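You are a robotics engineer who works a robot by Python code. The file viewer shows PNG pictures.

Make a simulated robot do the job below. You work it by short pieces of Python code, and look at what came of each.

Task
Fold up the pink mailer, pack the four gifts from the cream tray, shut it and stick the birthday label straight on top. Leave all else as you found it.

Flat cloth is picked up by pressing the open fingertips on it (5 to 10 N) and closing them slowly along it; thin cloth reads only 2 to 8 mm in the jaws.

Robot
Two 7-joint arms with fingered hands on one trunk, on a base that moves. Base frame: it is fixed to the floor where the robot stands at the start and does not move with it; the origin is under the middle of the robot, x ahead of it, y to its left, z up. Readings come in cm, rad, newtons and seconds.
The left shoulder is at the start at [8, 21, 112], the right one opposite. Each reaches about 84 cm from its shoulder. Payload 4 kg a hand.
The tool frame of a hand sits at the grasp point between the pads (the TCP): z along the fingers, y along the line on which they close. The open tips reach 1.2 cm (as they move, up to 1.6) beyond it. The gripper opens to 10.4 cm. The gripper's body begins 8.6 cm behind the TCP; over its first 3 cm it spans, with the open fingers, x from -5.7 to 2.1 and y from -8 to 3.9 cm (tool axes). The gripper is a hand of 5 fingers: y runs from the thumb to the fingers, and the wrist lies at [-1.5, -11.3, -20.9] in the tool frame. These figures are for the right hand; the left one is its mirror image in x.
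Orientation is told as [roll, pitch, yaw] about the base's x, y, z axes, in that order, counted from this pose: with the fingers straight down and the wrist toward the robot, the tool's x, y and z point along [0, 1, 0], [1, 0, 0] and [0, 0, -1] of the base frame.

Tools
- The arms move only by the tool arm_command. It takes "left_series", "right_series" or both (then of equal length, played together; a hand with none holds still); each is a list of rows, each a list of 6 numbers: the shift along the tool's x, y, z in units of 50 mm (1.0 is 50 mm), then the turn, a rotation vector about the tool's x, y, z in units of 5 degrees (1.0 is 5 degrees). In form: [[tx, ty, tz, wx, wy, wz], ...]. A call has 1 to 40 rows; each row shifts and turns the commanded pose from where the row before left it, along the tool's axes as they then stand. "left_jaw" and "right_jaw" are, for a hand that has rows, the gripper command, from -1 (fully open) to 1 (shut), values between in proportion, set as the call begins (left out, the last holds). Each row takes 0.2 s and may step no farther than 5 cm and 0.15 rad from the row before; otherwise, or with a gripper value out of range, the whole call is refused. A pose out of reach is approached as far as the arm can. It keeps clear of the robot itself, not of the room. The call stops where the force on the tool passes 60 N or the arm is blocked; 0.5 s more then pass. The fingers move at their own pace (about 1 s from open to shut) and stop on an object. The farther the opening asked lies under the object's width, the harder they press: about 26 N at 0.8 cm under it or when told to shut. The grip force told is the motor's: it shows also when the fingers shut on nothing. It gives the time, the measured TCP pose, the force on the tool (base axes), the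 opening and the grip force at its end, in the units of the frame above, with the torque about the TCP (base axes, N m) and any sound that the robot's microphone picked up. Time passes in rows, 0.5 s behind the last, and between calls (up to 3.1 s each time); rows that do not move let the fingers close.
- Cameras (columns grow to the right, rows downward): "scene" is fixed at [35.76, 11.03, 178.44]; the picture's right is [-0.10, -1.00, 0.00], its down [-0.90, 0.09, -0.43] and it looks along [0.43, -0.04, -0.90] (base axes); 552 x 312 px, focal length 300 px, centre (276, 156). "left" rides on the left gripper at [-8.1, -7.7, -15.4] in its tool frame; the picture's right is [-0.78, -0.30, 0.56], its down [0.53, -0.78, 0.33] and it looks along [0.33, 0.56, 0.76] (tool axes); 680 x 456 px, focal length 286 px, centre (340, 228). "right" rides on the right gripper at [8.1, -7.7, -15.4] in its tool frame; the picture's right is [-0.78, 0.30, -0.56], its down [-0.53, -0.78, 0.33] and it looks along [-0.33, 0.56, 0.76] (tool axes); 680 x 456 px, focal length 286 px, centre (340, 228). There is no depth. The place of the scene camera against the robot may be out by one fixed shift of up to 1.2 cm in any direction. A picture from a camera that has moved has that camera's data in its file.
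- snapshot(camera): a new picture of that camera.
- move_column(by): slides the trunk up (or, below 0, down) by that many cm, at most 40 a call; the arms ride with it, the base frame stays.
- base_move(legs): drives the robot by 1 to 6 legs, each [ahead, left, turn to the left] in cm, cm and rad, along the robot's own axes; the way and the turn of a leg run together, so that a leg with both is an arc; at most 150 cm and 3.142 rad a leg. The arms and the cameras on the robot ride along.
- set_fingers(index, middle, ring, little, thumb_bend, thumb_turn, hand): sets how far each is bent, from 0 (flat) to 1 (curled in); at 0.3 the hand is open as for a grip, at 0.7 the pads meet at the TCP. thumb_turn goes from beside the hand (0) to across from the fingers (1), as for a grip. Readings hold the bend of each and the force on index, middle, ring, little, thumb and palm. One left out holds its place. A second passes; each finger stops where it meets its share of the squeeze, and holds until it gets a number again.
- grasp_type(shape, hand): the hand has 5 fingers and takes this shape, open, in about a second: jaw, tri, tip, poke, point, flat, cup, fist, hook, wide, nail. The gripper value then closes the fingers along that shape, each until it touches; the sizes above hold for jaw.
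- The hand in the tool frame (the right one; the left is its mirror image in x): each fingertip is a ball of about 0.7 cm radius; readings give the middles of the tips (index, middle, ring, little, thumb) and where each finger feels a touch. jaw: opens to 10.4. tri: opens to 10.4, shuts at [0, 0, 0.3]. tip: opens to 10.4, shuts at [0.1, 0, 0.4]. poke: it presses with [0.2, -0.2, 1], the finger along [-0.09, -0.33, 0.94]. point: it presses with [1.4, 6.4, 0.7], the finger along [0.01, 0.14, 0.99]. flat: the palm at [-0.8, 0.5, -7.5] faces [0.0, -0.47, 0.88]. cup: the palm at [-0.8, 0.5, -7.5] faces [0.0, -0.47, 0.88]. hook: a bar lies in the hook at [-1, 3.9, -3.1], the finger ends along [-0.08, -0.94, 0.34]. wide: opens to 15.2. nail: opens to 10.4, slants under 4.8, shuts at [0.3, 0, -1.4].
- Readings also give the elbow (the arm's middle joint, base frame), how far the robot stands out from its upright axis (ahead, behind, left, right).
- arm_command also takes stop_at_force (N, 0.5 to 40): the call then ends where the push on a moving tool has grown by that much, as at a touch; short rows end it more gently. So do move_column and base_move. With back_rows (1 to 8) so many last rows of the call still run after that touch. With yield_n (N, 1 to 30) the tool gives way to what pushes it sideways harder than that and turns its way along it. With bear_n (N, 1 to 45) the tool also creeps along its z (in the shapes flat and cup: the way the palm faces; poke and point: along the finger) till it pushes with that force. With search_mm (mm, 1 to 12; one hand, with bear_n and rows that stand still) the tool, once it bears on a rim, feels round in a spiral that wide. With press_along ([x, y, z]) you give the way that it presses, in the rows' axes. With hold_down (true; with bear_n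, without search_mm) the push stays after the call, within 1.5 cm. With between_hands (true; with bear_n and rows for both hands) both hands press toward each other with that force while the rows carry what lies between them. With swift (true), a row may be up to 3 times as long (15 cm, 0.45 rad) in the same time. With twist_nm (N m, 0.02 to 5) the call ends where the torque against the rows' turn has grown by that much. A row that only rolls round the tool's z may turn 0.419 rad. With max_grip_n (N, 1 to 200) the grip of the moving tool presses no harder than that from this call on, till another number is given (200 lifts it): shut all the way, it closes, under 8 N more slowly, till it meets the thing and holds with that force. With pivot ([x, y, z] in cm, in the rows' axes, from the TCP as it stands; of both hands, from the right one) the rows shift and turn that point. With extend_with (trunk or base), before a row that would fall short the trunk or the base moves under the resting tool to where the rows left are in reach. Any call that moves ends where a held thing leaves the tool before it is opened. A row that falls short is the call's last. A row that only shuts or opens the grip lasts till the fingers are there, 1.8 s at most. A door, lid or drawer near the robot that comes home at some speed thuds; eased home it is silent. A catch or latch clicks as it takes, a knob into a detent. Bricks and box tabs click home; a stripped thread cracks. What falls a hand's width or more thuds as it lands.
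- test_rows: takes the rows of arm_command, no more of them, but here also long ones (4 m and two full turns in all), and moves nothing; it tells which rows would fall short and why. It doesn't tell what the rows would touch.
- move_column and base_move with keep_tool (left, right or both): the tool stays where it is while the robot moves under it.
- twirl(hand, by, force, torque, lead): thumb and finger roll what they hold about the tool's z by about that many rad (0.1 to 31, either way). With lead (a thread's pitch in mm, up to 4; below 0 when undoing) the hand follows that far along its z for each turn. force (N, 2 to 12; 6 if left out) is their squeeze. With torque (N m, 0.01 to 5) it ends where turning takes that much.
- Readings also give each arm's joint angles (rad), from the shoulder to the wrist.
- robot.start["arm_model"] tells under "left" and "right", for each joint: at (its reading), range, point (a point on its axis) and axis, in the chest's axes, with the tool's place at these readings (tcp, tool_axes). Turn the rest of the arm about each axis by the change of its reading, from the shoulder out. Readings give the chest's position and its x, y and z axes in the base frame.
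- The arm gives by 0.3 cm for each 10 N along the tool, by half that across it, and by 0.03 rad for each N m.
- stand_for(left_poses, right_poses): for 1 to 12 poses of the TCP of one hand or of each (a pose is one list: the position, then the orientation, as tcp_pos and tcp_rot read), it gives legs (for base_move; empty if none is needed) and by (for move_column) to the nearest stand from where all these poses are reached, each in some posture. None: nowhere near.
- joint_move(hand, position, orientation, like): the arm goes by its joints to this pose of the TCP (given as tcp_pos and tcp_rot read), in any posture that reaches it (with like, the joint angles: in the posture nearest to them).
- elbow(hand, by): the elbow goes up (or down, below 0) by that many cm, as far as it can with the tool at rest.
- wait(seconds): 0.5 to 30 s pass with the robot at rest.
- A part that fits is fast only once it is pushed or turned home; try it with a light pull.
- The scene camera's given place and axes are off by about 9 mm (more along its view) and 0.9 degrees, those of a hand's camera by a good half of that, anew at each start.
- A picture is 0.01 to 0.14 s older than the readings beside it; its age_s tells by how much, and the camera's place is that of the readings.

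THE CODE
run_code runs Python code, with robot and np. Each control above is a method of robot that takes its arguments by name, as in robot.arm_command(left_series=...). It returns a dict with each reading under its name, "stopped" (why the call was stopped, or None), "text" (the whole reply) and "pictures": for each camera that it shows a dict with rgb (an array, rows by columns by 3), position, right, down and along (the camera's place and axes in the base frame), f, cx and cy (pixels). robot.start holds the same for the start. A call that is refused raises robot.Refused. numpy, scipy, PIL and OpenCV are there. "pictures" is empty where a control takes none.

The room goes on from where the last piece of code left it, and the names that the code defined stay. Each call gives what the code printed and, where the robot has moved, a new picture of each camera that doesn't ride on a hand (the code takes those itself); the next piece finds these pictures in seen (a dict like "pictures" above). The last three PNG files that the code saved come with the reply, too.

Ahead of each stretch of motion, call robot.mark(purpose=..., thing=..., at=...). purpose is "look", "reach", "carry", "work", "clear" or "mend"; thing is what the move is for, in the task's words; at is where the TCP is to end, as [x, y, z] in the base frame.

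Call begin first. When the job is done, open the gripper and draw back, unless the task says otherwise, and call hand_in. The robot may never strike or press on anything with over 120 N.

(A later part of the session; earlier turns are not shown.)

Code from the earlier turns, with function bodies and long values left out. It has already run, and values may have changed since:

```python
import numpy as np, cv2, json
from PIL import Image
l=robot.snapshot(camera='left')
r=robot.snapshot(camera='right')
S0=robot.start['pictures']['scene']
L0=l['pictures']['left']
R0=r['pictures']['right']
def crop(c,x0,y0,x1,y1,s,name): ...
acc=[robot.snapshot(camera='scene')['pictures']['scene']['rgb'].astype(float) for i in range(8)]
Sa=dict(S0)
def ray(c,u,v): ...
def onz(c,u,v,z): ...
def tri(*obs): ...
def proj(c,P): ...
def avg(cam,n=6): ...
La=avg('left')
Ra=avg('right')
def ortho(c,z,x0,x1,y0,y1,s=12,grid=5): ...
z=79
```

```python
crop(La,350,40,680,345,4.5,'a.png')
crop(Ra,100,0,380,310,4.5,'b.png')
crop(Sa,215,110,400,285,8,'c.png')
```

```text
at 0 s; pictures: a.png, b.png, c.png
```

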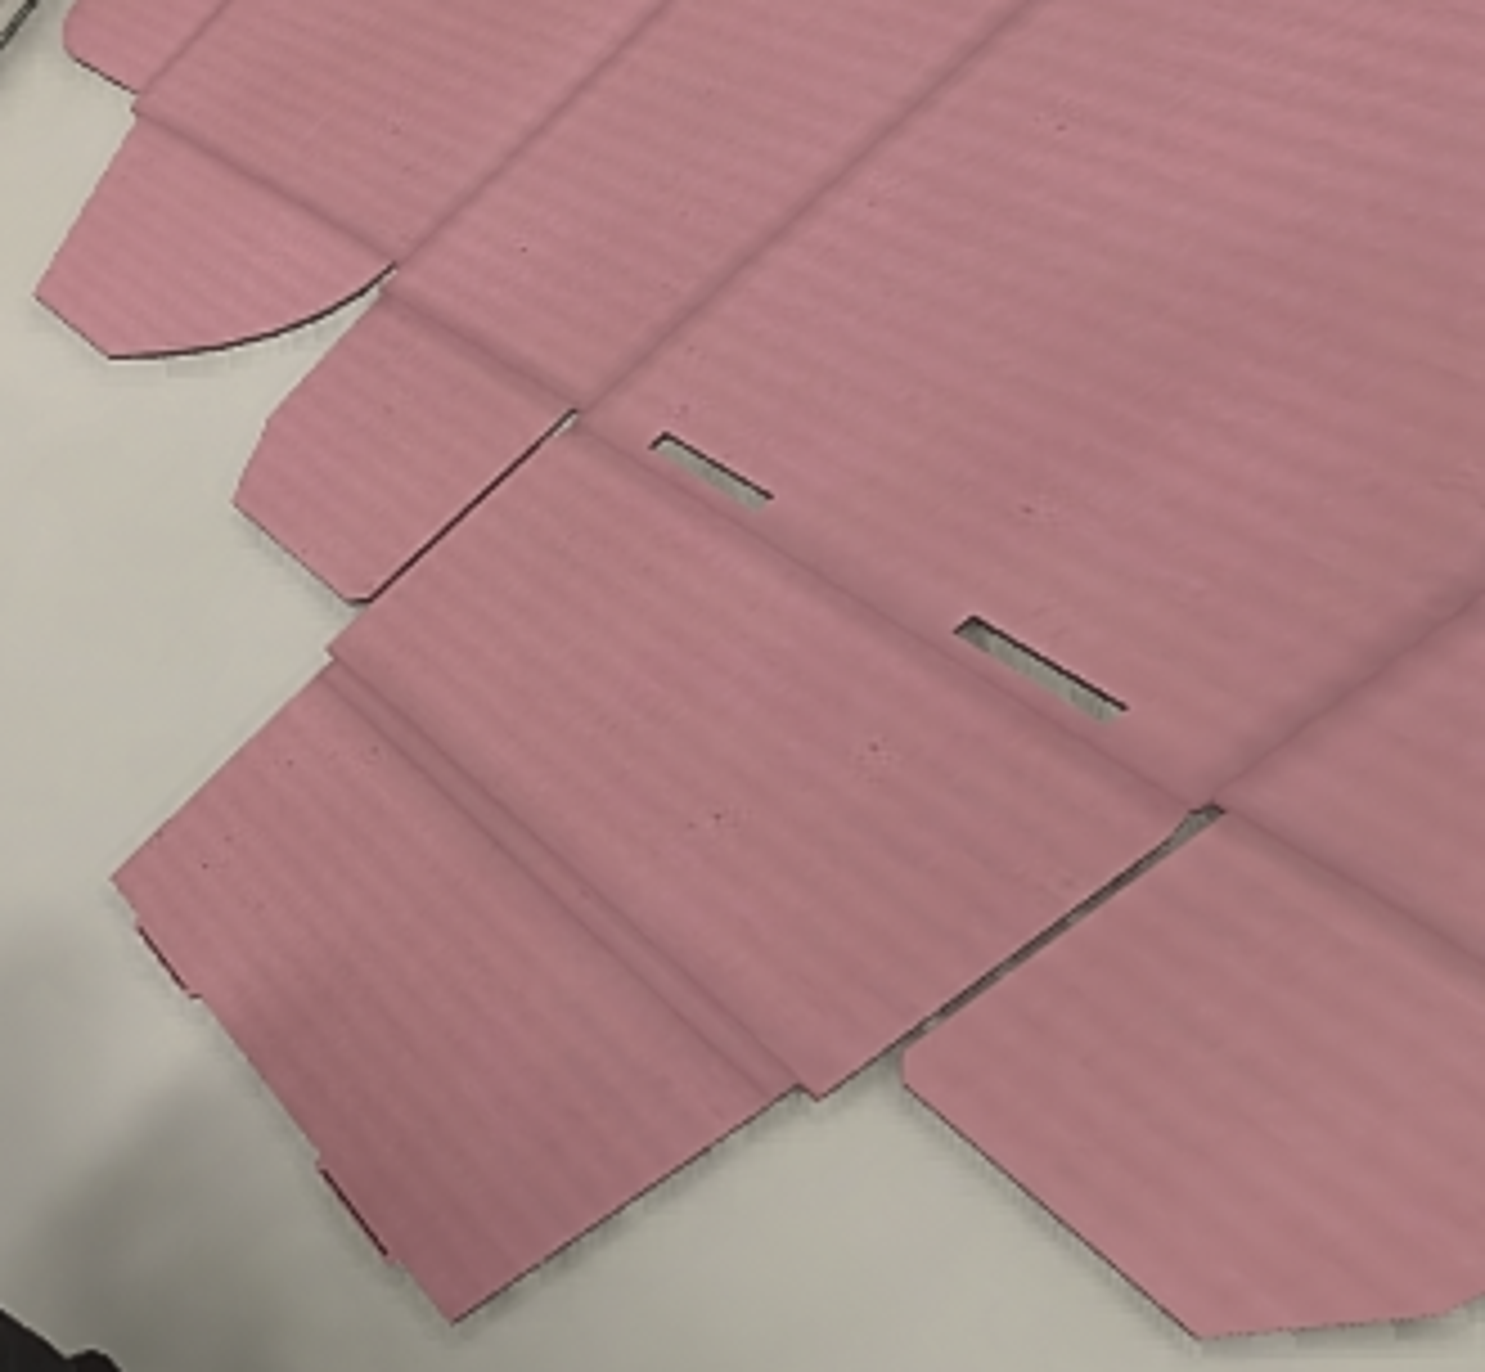

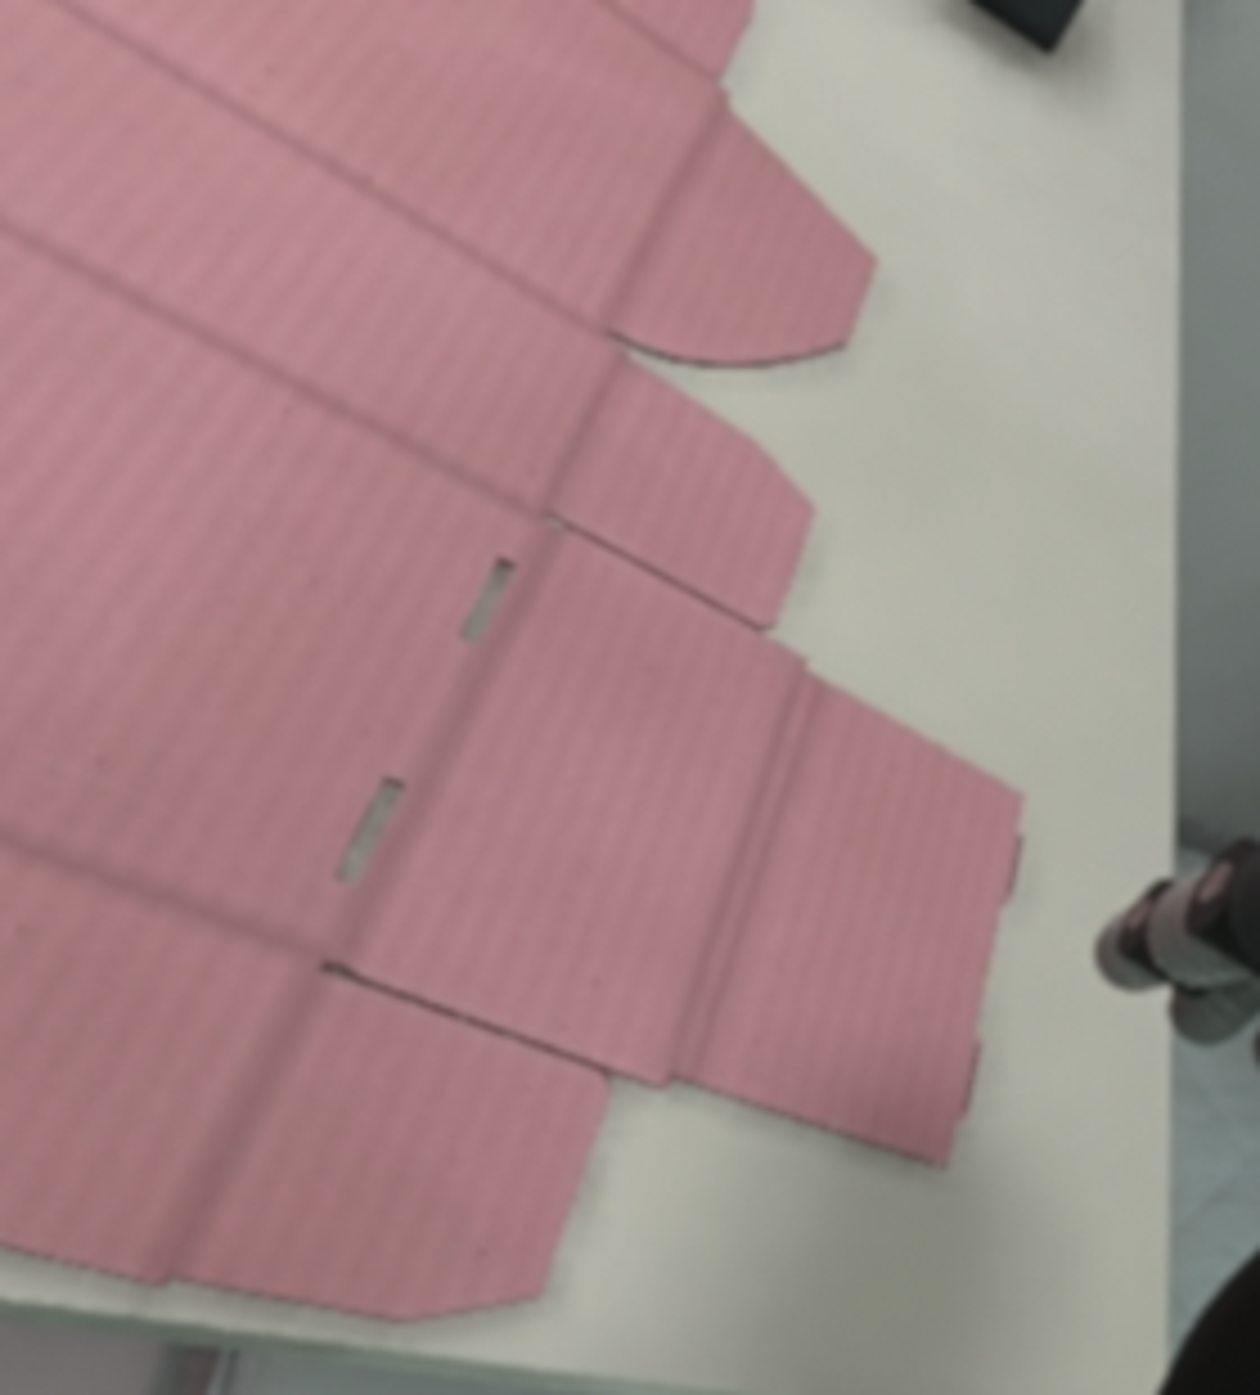

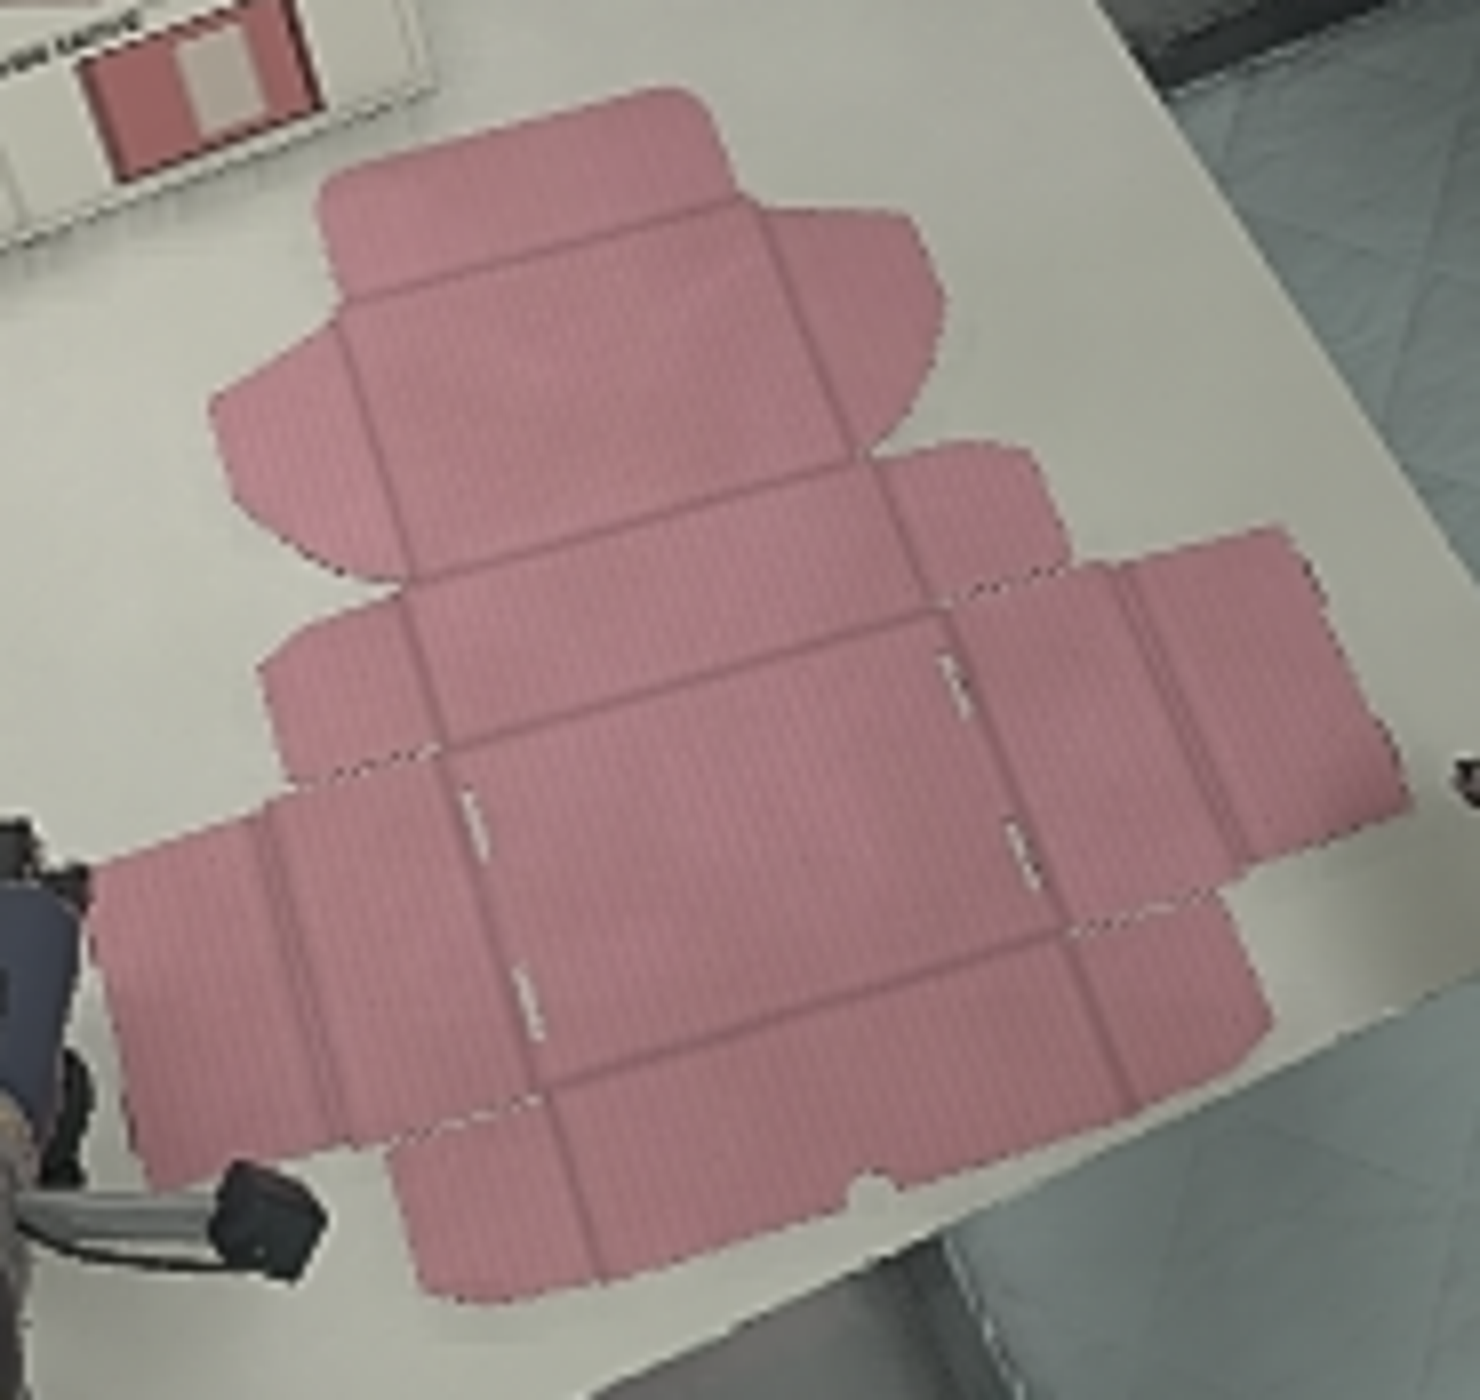

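```python
from scipy.optimize import least_squares
from scipy.spatial.transform import Rotation as Rot
names=['sb','sf','notch','tuck','dA','dB','be','tb','tf','ib','if','fe','slb','slf','fw']
oL=dict(zip(names,[(577,415),(1215,805),(396,267),(132,108),(35,295),(110,357),(233,502),(327,651),(818,1100),(111,878),(454,1323),(1198,1339),(711,471),(1040,670)]))
oR=dict(zip(names,[(547,517),(325,966),(610,333),(727,90),(878,261),(846,346),(815,510),(806,659),(667,1087),(1025,796),(946,1166),(541,1296),(487,600),(369,830),(168,1284)]))
oSl=dict(zip(names,[(438,748),(540,1099),(410,583),(335,303),(208,402),(233,500),(257,668),(268,802),(350,1150),(87,872),(150,1195),(422,1288),(476,826),(528,1003),(605,1285)]))
oSr=dict(zip(names,[(942,605),(1068,933),(862,455),(752,196),(910,215),(947,298),(1033,452),(1110,562),(1240,878),(1283,524),(1413,803),(1274,1025),(955,686),(1023,856),(1138,1110)]))
obs=[]
for n,p in oL.items(): obs.append((0,n,1,350+p[0]/4.5,40+p[1]/4.5))
for n,p in oR.items(): obs.append((1,n,-1,100+p[0]/4.5,p[1]/4.5))
for n,p in oSl.items(): obs.append((2,n,1,215+p[0]/8,110+p[1]/8))
for n,p in oSr.items(): obs.append((2,n,-1,215+p[0]/8,110+p[1]/8))
init=dict(sb=(7.3,11),sf=(-7.3,11),notch=(15,10.5),tuck=(29,10),dA=(24,17),dB=(19,17),be=(13,18),tb=(7.3,19),tf=(-7.3,19),ib=(6.7,27),fe=(-13,18),slb=(3.8,10.5),slf=(-3.8,10.5),fw=(-15,11)); init['if']=(-6.7,27)
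def adj(c,d):
    c=dict(c); Rm=Rot.from_rotvec(d[3:6]).as_matrix()
    c['position']=np.array(c['position'])+d[:3]
    for k in('right','down','along'): c[k]=Rm@np.array(c[k])
    return c
def unpack(x):
    pose=x[:4]; cams=[adj(c,x[4+6*i:10+6*i]) for i,c in enumerate((La,Ra,Sa))]
    pts={n:x[22+3*i:25+3*i] for i,n in enumerate(names)}
    return pose,cams,pts
def res(x,hs):
    pose,cams,pts=unpack(x); r=[]
    ca,sa=np.cos(pose[3]),np.sin(pose[3])
    for ci,n,s,u,v in obs:
        a,b,h=pts[n]; b=b*s
        P=pose[:3]+np.array([ca*a-sa*b,sa*a+ca*b,h])
        r+=list((proj(cams[ci],P)-[u,v])/0.5)
    for i,(sp,sr) in enumerate([(.3,.005),(.3,.005),(1.0,.009)]):
        r+=list(x[4+6*i:7+6*i]/sp)+list(x[7+6*i:10+6*i]/sr)
    r.append((pts['slb'][0]+pts['slf'][0])*100)
    for n in names: r.append(pts[n][2]/(0.01 if n in('sb','sf','slb','slf') else hs))
    return np.array(r)
x0=np.r_[60.5,0,79,0.2,np.zeros(18),np.concatenate([[*init[n],0] for n in names])]
for hs in(0.01,2):
    f=least_squares(res,x0,args=(hs,)); x=f.x
    print('cost',f.cost,'pose',x[:4].round(3)); print(x[4:22].reshape(3,6).round(3))
    pose,cams,pts=unpack(x)
    print({n:pts[n].round(2).tolist() for n in names})
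    cov=np.linalg.inv(f.jac.T@f.jac); print(np.sqrt(np.diag(cov))[:4])
xfit=x
```

```text
cost 18.583657044368913 pose [60.233  0.089 79.409  0.195]
[[-5.600e-02 -2.200e-02 -2.700e-02  1.000e-03 -2.000e-03 -1.000e-03]
 [-6.000e-03 -7.600e-02  5.000e-02  1.000e-03 -2.000e-03 -0.000e+00]
 [ 6.960e-01  1.098e+00 -2.600e-01  1.100e-02  3.000e-03  5.000e-03]]
{'sb': [7.37, 11.16, 0.0], 'sf': [-7.35, 11.15, 0.0], 'notch': [15.0, 10.39, 0.0], 'tuck': [28.99, 10.2, -0.0], 'dA': [25.88, 16.93, 0.0], 'dB': [20.94, 16.94, -0.0], 'be': [13.05, 17.81, 0.0], 'tb': [7.28, 19.02, 0.0], 'tf': [-7.3, 19.05, -0.0], 'ib': [6.63, 26.99, 0.0], 'if': [-6.62, 26.96, -0.0], 'fe': [-13.03, 17.86, -0.0], 'slb': [3.82, 10.7, 0.0], 'slf': [-3.82, 10.71, -0.0], 'fw': [-14.73, 11.16, 0.0]}
[0.28472918 0.2313789  0.40931855 0.00328145]
cost 16.003981229856286 pose [6.0223e+01 5.7000e-02 7.9361e+01 1.9500e-01]
[[-4.900e-02 -2.600e-02 -4.600e-02  1.000e-03 -1.000e-03 -1.000e-03]
 [-5.000e-03 -7.100e-02  6.800e-02 -0.000e+00 -1.000e-03 -0.000e+00]
 [ 6.070e-01  1.085e+00 -2.480e-01  1.100e-02  3.000e-03  5.000e-03]]
{'sb': [7.37, 11.16, 0.0], 'sf': [-7.35, 11.15, -0.0], 'notch': [14.87, 10.44, 0.16], 'tuck': [29.13, 10.19, -0.13], 'dA': [25.88, 16.95, -0.01], 'dB': [21.13, 16.95, -0.19], 'be': [13.02, 17.82, 0.03], 'tb': [7.24, 19.03, 0.07], 'tf': [-7.3, 19.06, -0.04], 'ib': [6.45, 26.93, 0.3], 'if': [-6.62, 26.99, 0.01], 'fe': [-13.03, 17.87, -0.06], 'slb': [3.83, 10.71, 0.0], 'slf': [-3.83, 10.72, -0.0], 'fw': [-14.77, 11.16, 0.16]}
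[0.29332388 0.23315139 0.41697061 0.00335682]
at 0 s; pictures: none, as the robot has not moved
```

```python
crop(La,290,300,430,420,9,'a.png')
crop(La,230,140,370,270,9,'b.png')
crop(Ra,260,320,400,420,9,'c.png')
pose,cams,pts=unpack(xfit)
Sc=cams[2]; dS=xfit[16:22].copy()
# table edges
for n,(u,v) in dict(FL=(700/3,925/3),F2=(1000/3,792/3),F3=(1235/3,680/3),BR=(960/3,179/3),R2=(1220/3,582/3),BL=(232/3,430/3),L2=(310/3,930/3),card1=(497/3,478/3),card2=(808/3,365/3),disp=(886/3,309/3),tray1=(287/3,620/3),tray2=(428/3,570/3),tray3=(520/3,930/3)).items():
    print(n,onz(Sc,u,v,79.2).round(1))
for u,v in [(0,553/2),(400/2,606/2),(695/2,642/2),(720/2,600/2),(724/2,10/2)]:
    print(onz(Ra,u,v,79.2).round(1))
print([m for m in dir(robot) if not m.startswith('_')])
```

```text
FL [34.7 25.9 79.2]
F2 [44.2 -5.5 79.2]
F3 [ 53.3 -32.9  79.2]
BR [126.6 -14.   79.2]
R2 [ 64.3 -34.4  79.2]
BL [95.3 82.6 79.2]
L2 [37.7 64.2 79.2]
card1 [85.4 49.1 79.2]
card2 [97.8 10.1 79.2]
disp [105.4  -0.9  79.2]
tray1 [69.8 71.7 79.2]
tray2 [74.3 56.3 79.2]
tray3 [35.9 43.6 79.2]
[44.6 -6.  79.2]
[ 48.8 -19.   79.2]
[ 54.3 -35.5  79.2]
[ 57.7 -36.4  79.2]
[122.2 -14.9  79.2]
['Refused', 'start']
at 0 s; pictures: a.png, b.png, c.png
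```

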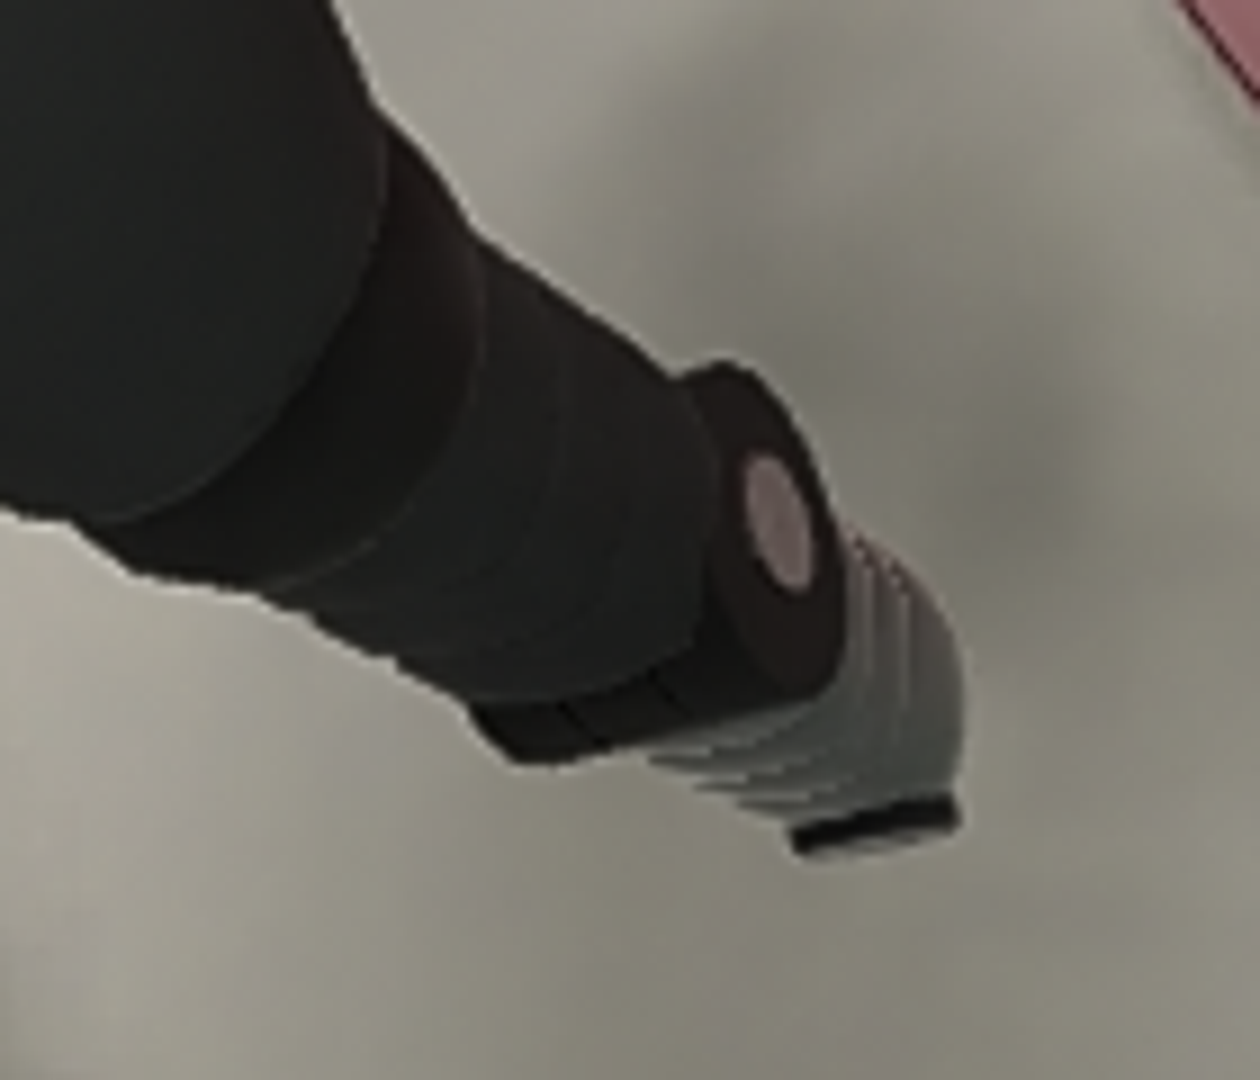

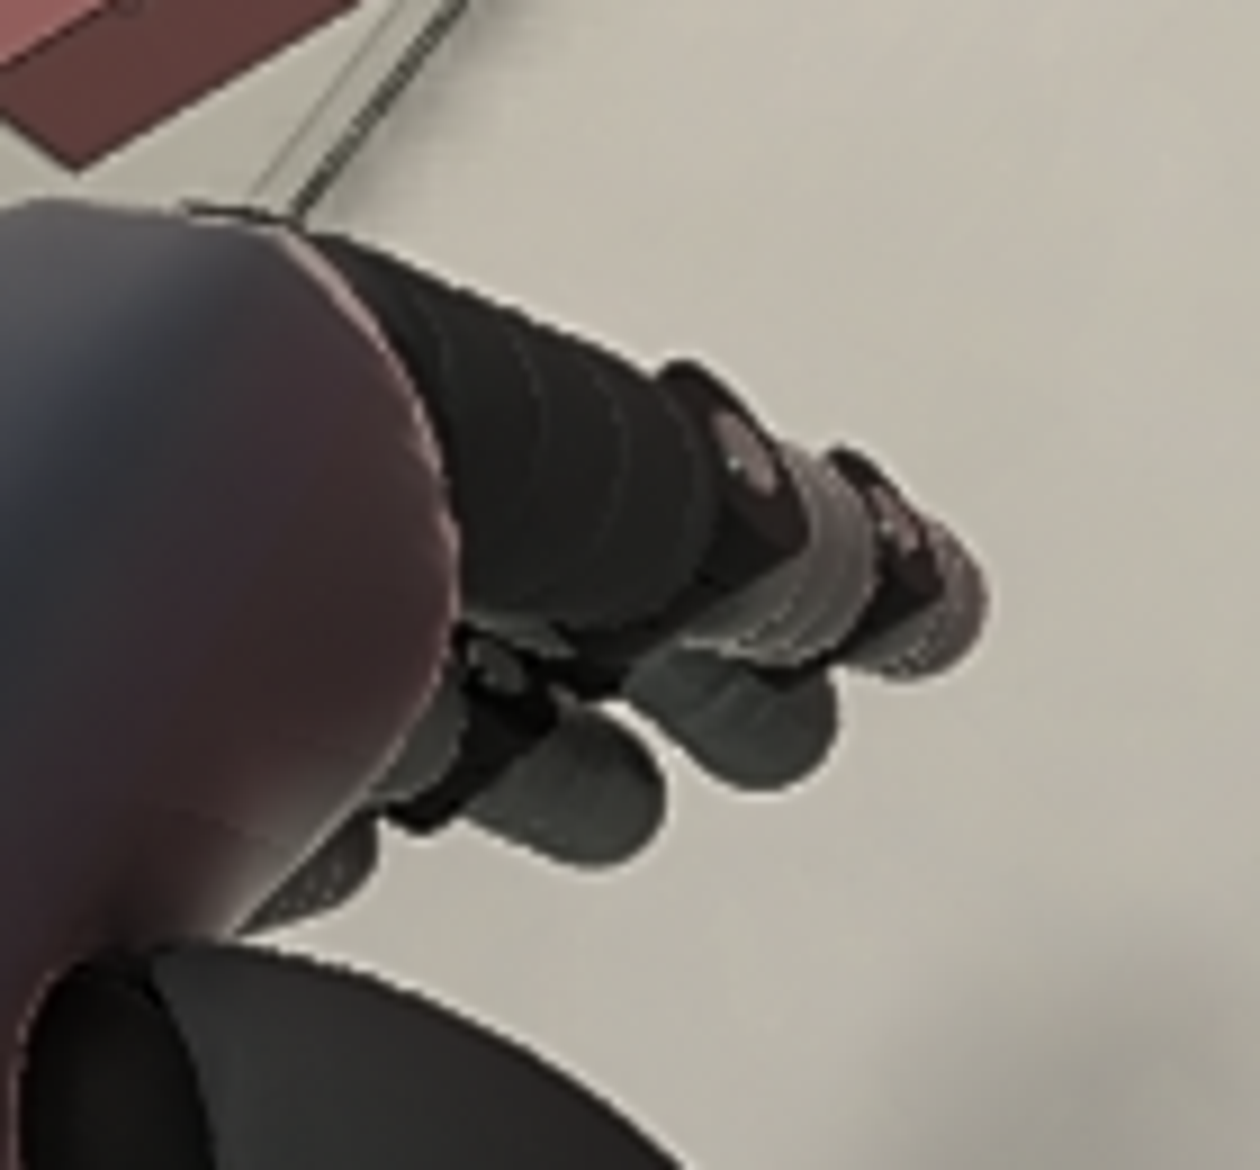

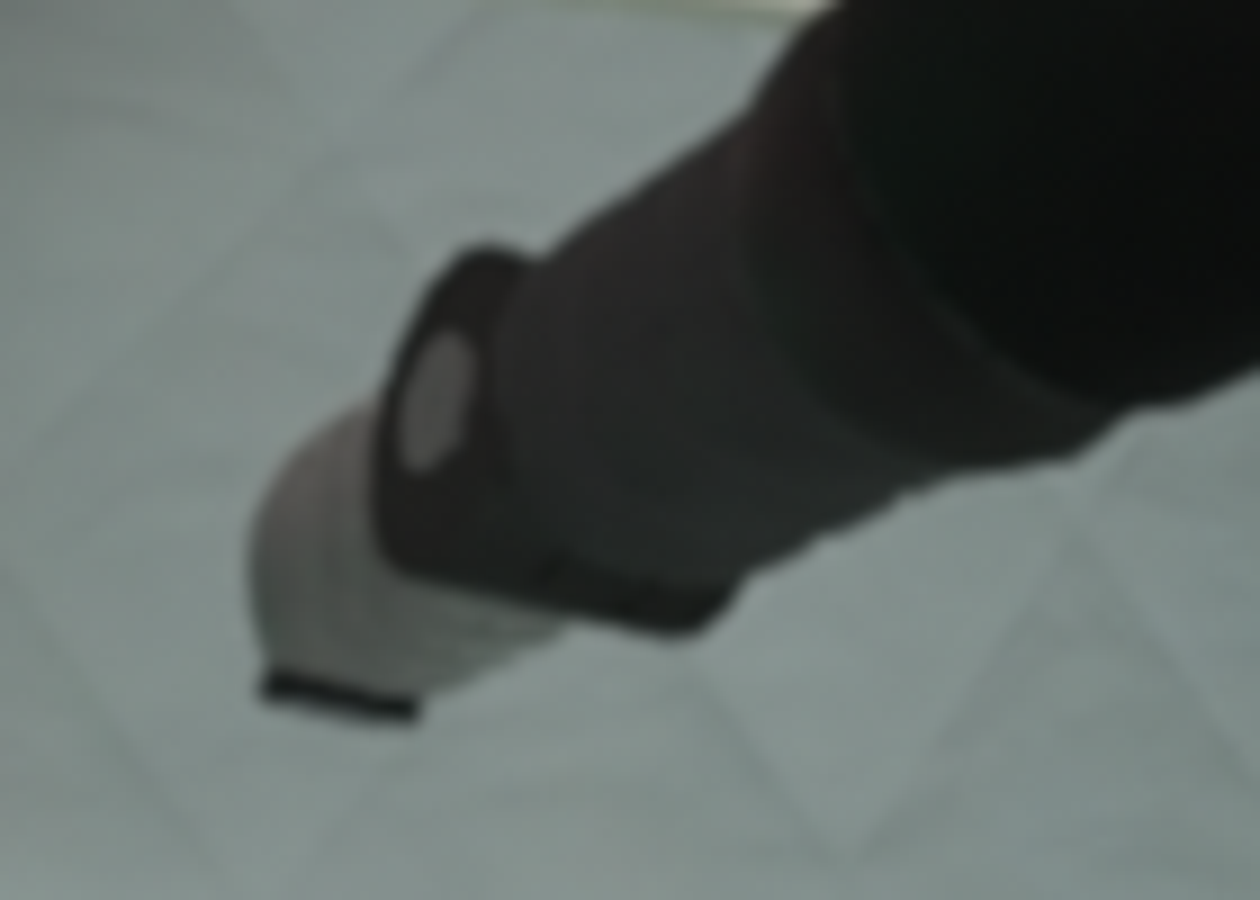

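```python
a=ortho(Sc,0,0,100,-70,40,7,10); b=ortho(Ra,0,0,100,-70,40,7,10)
Image.fromarray(np.hstack([a,b])).save('a.png')
Image.fromarray(np.hstack([ortho(Sc,81,28,80,35,78,18),ortho(La,81,28,80,35,78,18)])).save('b.png')
crop(Ra,0,260,200,456,6,'c.png')
```

```text
at 0 s; pictures: a.png, b.png, c.png
```

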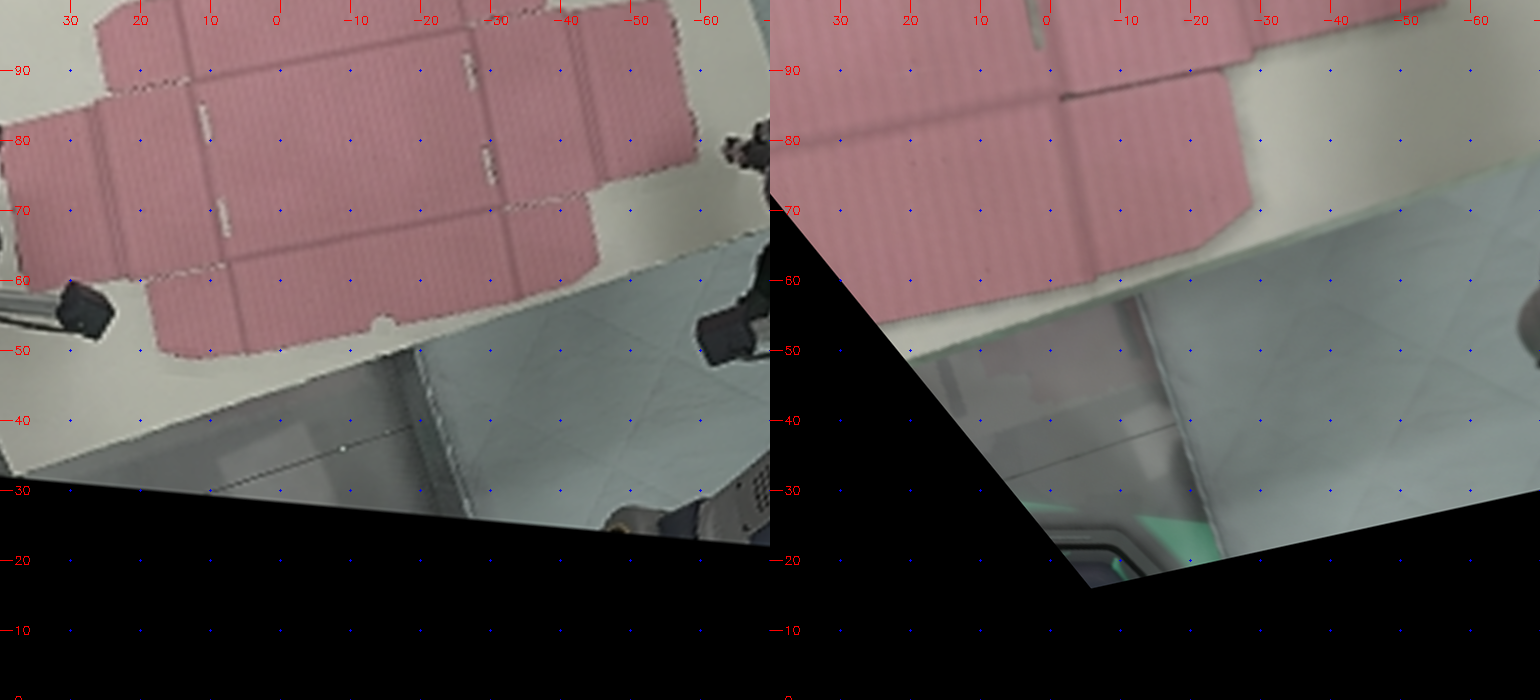

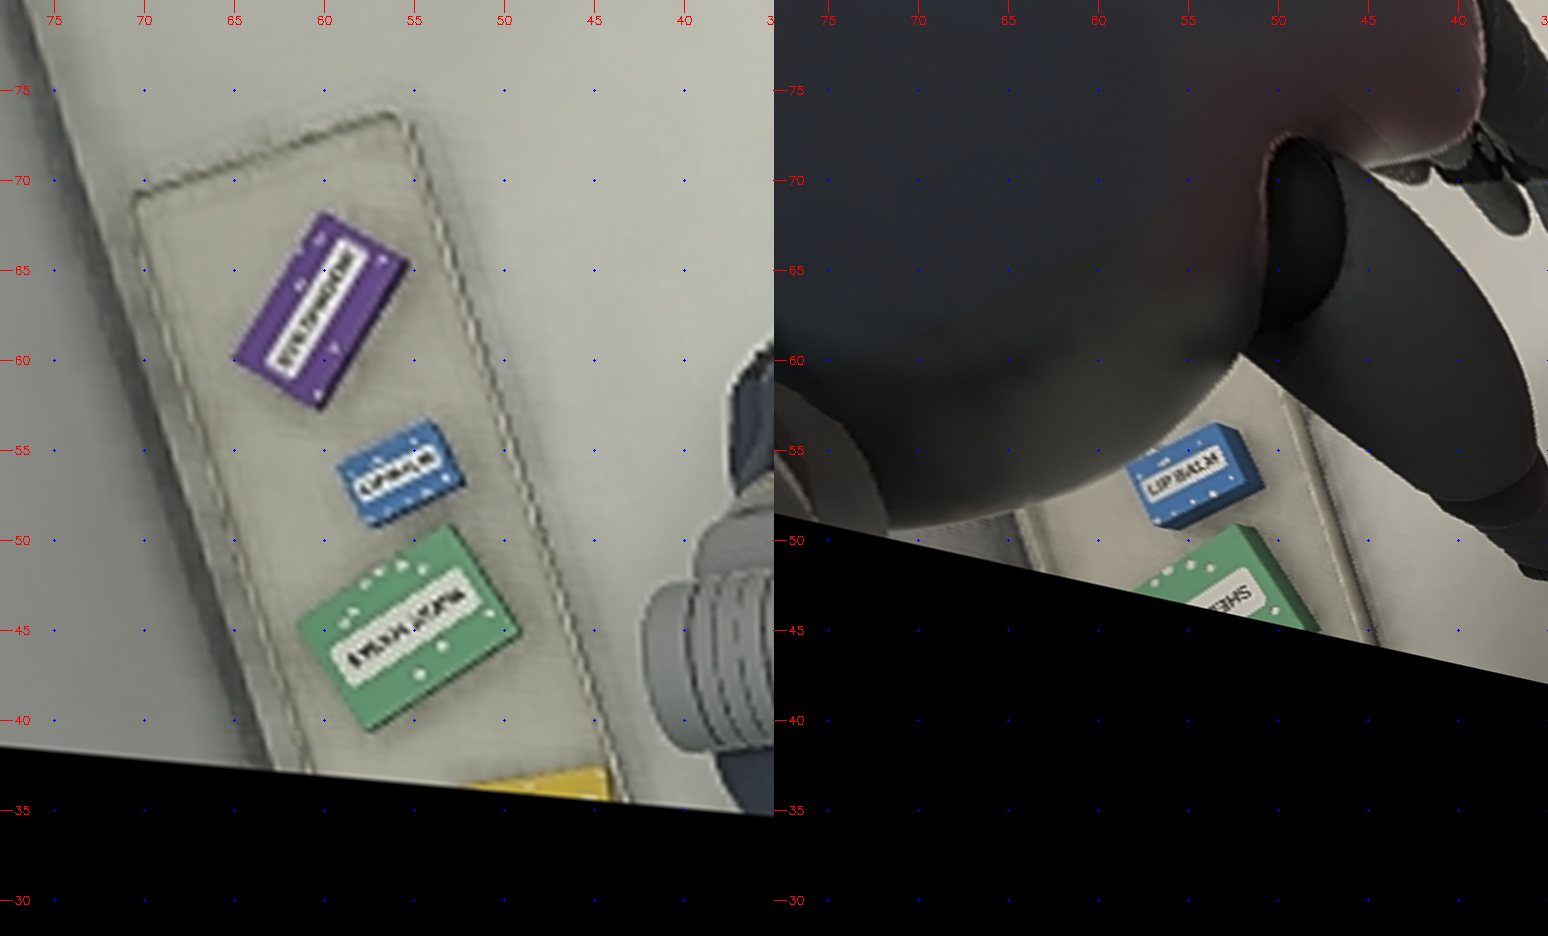

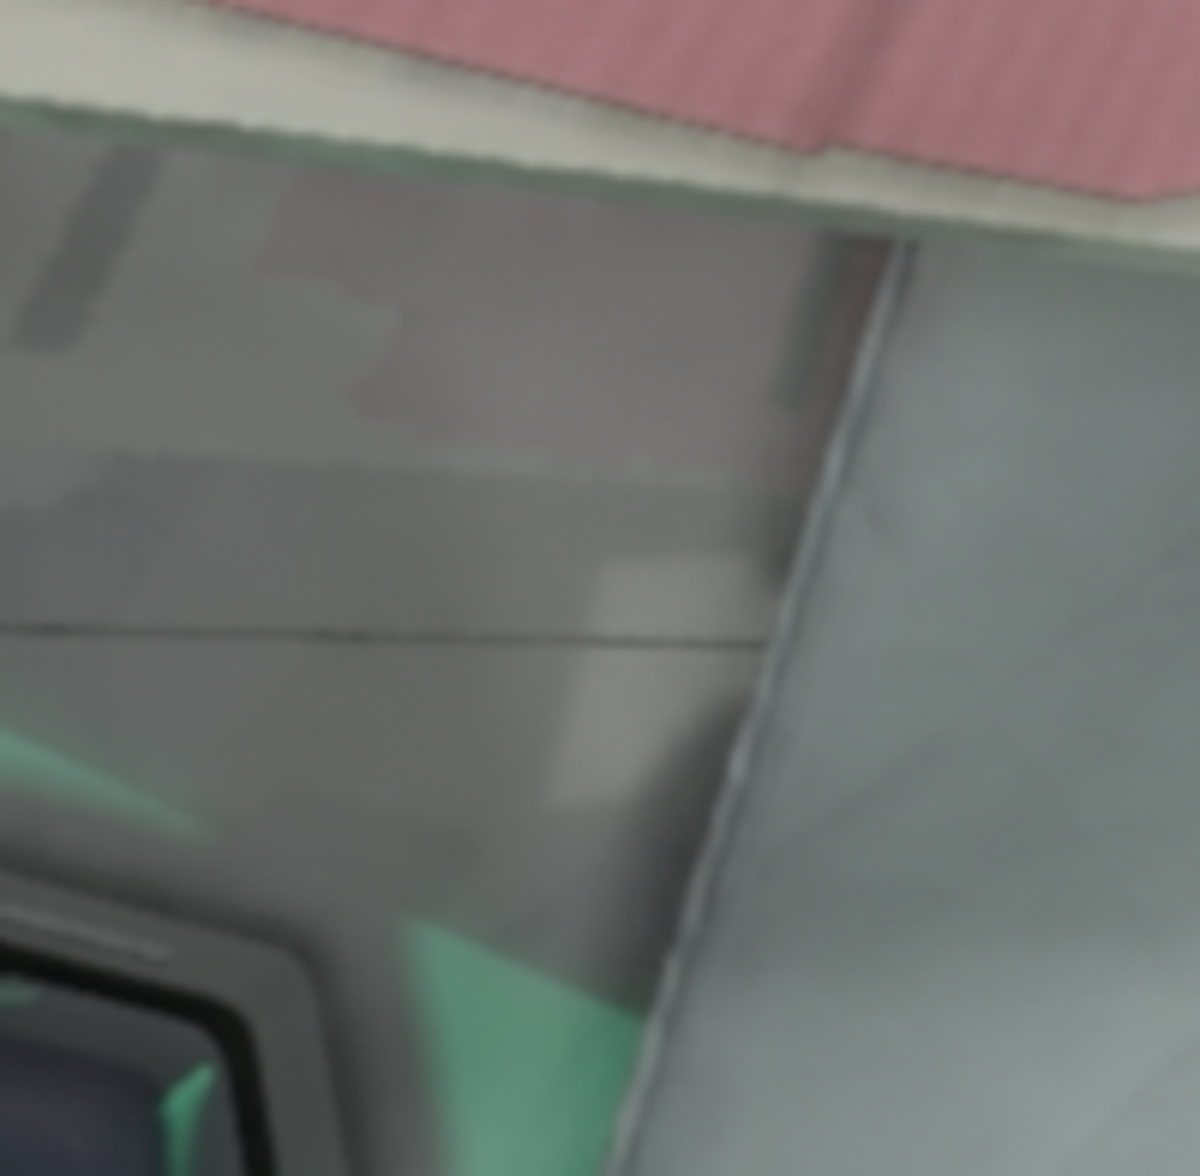

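```python
import time
AM=robot.start['arm_model']
R0m=np.array([[0,1,0],[1,0,0],[0,0,-1.]]).T
def rpy2R(r): return Rot.from_euler('xyz',r).as_matrix()@R0m
def R2rpy(R): return Rot.from_matrix(R@R0m.T).as_euler('xyz')
def rv(a): return Rot.from_rotvec(a).as_matrix()
D=np.pi/180
def ori(yaw,pitch=0,roll=0):
    "degrees; yaw about z; pitch>0 tips the tool's y (finger side) down; roll about the heading"
    return rv([0,0,yaw*D])@rv([0,pitch*D,0])@rv([roll*D,0,0])@R0m
def fk(h,q,full=False):
    m=AM[h]; R=np.eye(3); t=np.zeros(3); P=[];A=[]
    for i in range(7):
        a=np.array(m['axis'][i]);a=a/np.linalg.norm(a); p=np.array(m['point'][i])
        P.append(R@p+t);A.append(R@a)
        th=q[i]-m['at'][i];K=np.array([[0,-a[2],a[1]],[a[2],0,-a[0]],[-a[1],a[0],0]])
        Ri=np.eye(3)+np.sin(th)*K+(1-np.cos(th))*K@K
        t=t+R@(p-Ri@p); R=R@Ri
    p=R@np.array(m['tcp'])+t; Rt=R@np.array(m['tool_axes']).T
    return (p,Rt,np.array(P),np.array(A)) if full else (p,Rt)
def ik(h,p,R,chest,q0=None,it=80):
    "chest=(x,y,z,heading)"
    C=rv([0,0,chest[3]]); pc=C.T@(np.array(p)-np.array(chest[:3])); Rc=C.T@R
    rg=np.array(AM[h]['range']); mid=rg.mean(1); half=(rg[:,1]-rg[:,0])/2
    q=np.array(AM[h]['at'] if q0 is None else q0,float)
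    for k in range(it):
        pp,RR,P,A=fk(h,q,True)
        e=np.r_[(pc-pp)/30,Rot.from_matrix(Rc@RR.T).as_rotvec()]
        J=np.vstack([np.cross(A,pp-P).T/30,A.T])
        Ji=J.T@np.linalg.inv(J@J.T+1e-3*np.eye(6))
        x=(q-mid)/half
        dq=Ji@e+((np.eye(7)-Ji@J)@(-0.3*x**5) if k<it-15 else 0)
        n=np.abs(dq).max()
        if n>.3:dq*=.3/n
        q=np.clip(q+dq,rg[:,0]+.02,rg[:,1]-.02)
    pp,RR,P,A=fk(h,q,True)
    err=np.linalg.norm(pc-pp)+30*np.linalg.norm(Rot.from_matrix(Rc@RR.T).as_rotvec())
    marg=np.min(np.minimum(q-rg[:,0],rg[:,1]-q))
    return q,err,marg,C@P[3]+np.array(chest[:3])
TY=0.308; TA=np.array([np.cos(TY),np.sin(TY),0]); TB=np.array([-np.sin(TY),np.cos(TY),0]); T0=np.array([54.5,-36.5,0])
def tab(a,b,z): return T0+a*TA+b*TB+np.array([0,0,z])
def totab(p): d=np.array(p)-T0; return np.array([d@TA,d@TB,p[2]])
print(totab([60.2,.1,79.4]),totab([.29,.16,0]),totab([44.4,-5.7,0]),totab([34.7,25.9,0]))
ty=TY/D
# trial poses, box centre at a=12.5,b=45 and parallel to the table
def trial(ra,rb,hd,cz,ba=12.5,bb=45):
    c=tab(ra,rb,cz); ch=(*c,hd)
    L=[('left','hold',(4,8,.5),ori(ty-80)),('left','pinchF',(-7.3,5,5),ori(ty-10)),('right','front0',(-24,-7,-3),ori(ty+10)),('right','front1',(-14,-7,4),ori(ty+10)),
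       ('right','dust',(20,-21,2),ori(ty+80,12)),('right','back',(12,-16,8),ori(ty+110,0)),('right','side0',(0,-35,2),ori(ty+80,12)),('right','side1',(0,-11,5),ori(ty+90)),('left','side1',(0,11,5),ori(ty-90)),('left','side0',(0,35,2),ori(ty-80,12))]
    out=[]
    for h,n,(u,v,z),R in L:
        q,e,m,el=ik(h,tab(ba+u,bb+v,79.4+z),R,ch); out.append('%s:%.1f/%.2f'%(n,e,m))
    print(ra,rb,hd,cz,' '.join(out))
for ra in(-34,-28):
    for cz in(118,126,134): trial(ra,53,.308,cz)
```

```text
[16.52718115 33.14969507 79.4       ] [-40.54537181  51.3687894    0.        ] [-0.2875885  32.41245583  0.        ] [4.85224072e-02 6.54660037e+01 0.00000000e+00]
-34 53 0.308 118 hold:0.0/0.67 pinchF:0.0/0.44 front0:0.0/0.22 front1:0.0/0.22 dust:29.0/0.02 back:0.0/0.23 side0:0.0/0.47 side1:0.0/0.60 side1:0.0/0.67 side0:0.0/0.59
-34 53 0.308 126 hold:0.0/0.78 pinchF:0.0/0.71 front0:0.0/0.30 front1:0.0/0.45 dust:24.9/0.02 back:6.3/0.02 side0:0.0/0.45 side1:0.0/0.53 side1:0.0/0.63 side0:0.0/0.50
-34 53 0.308 134 hold:0.0/0.69 pinchF:0.0/0.96 front0:0.0/0.42 front1:0.0/0.67 dust:36.2/0.02 back:31.6/0.02 side0:0.0/0.48 side1:0.0/0.52 side1:0.0/0.72 side0:0.0/0.59
-28 53 0.308 118 hold:0.0/0.60 pinchF:0.0/0.37 front0:2.5/0.02 front1:0.0/0.10 dust:0.0/0.47 back:0.0/0.35 side0:0.0/0.49 side1:0.0/0.62 side1:0.0/0.65 side0:0.0/0.59
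-28 53 0.308 126 hold:0.0/0.72 pinchF:0.0/0.68 front0:0.0/0.08 front1:0.0/0.35 dust:0.0/0.16 back:0.0/0.39 side0:0.0/0.40 side1:0.0/0.40 side1:0.0/0.51 side0:0.0/0.33
-28 53 0.308 134 hold:0.0/0.92 pinchF:0.0/0.93 front0:0.0/0.25 front1:0.0/0.45 dust:13.9/0.02 back:0.0/0.39 side0:0.0/0.47 side1:0.0/0.38 side1:0.0/0.64 side0:0.0/0.47
at 0 s; pictures: none, as the robot has not moved
```

```python
ST={}
def upd(r,show=True):
    global last
    last=r
    for k,v in r.items():
        if k not in('pictures','text'): ST[k]=v
    if show:
        print('t',r.get('time_s'),'stopped:',r.get('stopped'))
        for ln in r['text'].split('\n'):
            if ':' not in ln or not ln.split(':')[0] in r: print('  >',ln)
    return r
def show(h):
    print(h,'pos',ST[h+'_tcp_pos'],'rot',ST[h+'_tcp_rot'],'F',ST[h+'_ft_force'],'T',ST[h+'_wrist_torque'],'w',ST[h+'_gripper_width'],'ff',ST[h+'_finger forces'])
    print('   q',ST[h+'_joint angles'],'elbow',ST[h+'_elbow'],'chest',ST['chest position'])
robot.mark(purpose='reach',thing='pink mailer',at=[69.4,34.9,102.2])
r=upd(robot.move_column(by=10))
r=upd(robot.base_move(legs=[[17.0,7.6,0.0]]))
print(r['text'])
L1=avg('left');R1=avg('right')
crop(L1,0,0,680,456,2,'a.png');crop(R1,0,0,680,456,2,'b.png')
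```

```text
t 1.8 stopped: None
t 4.0 stopped: None
time_s: 4.0
left_tcp_pos: [69.87, 34.68, 102.23]
left_tcp_rot: [0.0, 0.001, -0.001]
left_ft_force: [-0.4, -0.5, 1.0]
left_wrist_torque: [0.0, -0.03, -0.05]
left_gripper_width: 10.38
left_finger_force: 0.0
left_shape: jaw
left_bend: [0.3, 0.3, 0.3, 0.3, 0.3, 0.97]
left_finger forces: [0.0, 0.0, 0.1, 0.0, 0.1, 0.0]
left_fingertips: [[-0.6, 5.84, 0.24], [1.05, 5.98, 0.41], [2.78, 6.09, -0.03], [4.32, 5.7, -1.85], [0.06, -5.9, 0.18]]
left_joint angles: [0.232, 0.703, -0.003, 1.824, 0.147, -1.89, -0.138]
left_elbow: [42.7, 32.76, 97.4]
right_tcp_pos: [68.12, -17.19, 104.6]
right_tcp_rot: [0.001, 0.002, -0.001]
right_ft_force: [0.5, 0.2, -0.2]
right_wrist_torque: [0.0, -0.02, -0.01]
right_gripper_width: 10.35
right_finger_force: 0.1
right_shape: jaw
right_bend: [0.3, 0.3, 0.3, 0.3, 0.3, 0.97]
right_finger forces: [0.0, 0.1, 0.0, 0.0, 0.1, 0.0]
right_fingertips: [[0.68, 5.81, 0.27], [-1.1, 5.95, 0.38], [-2.81, 5.9, -0.01], [-4.28, 5.7, -1.98], [0.04, -5.89, 0.21]]
right_joint angles: [0.068, 0.745, 0.117, 1.901, 0.031, -2.004, -0.157]
right_elbow: [44.34, -14.64, 98.4]
trunk travel left (down, up): [-59.3, 24.7]
robot x, y, heading: [17.36, 7.76, -0.001]
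stands out: [59.9, 27.0, 33.4, 30.9]
chest position: [17.92, 7.61, 121.78]
chest axes: [[1.0, -0.0014, -0.0027], [0.0014, 1.0, -0.0001], [0.0027, 0.0001, 1.0]]
at 4 s; pictures: scene, a.png, b.png
```

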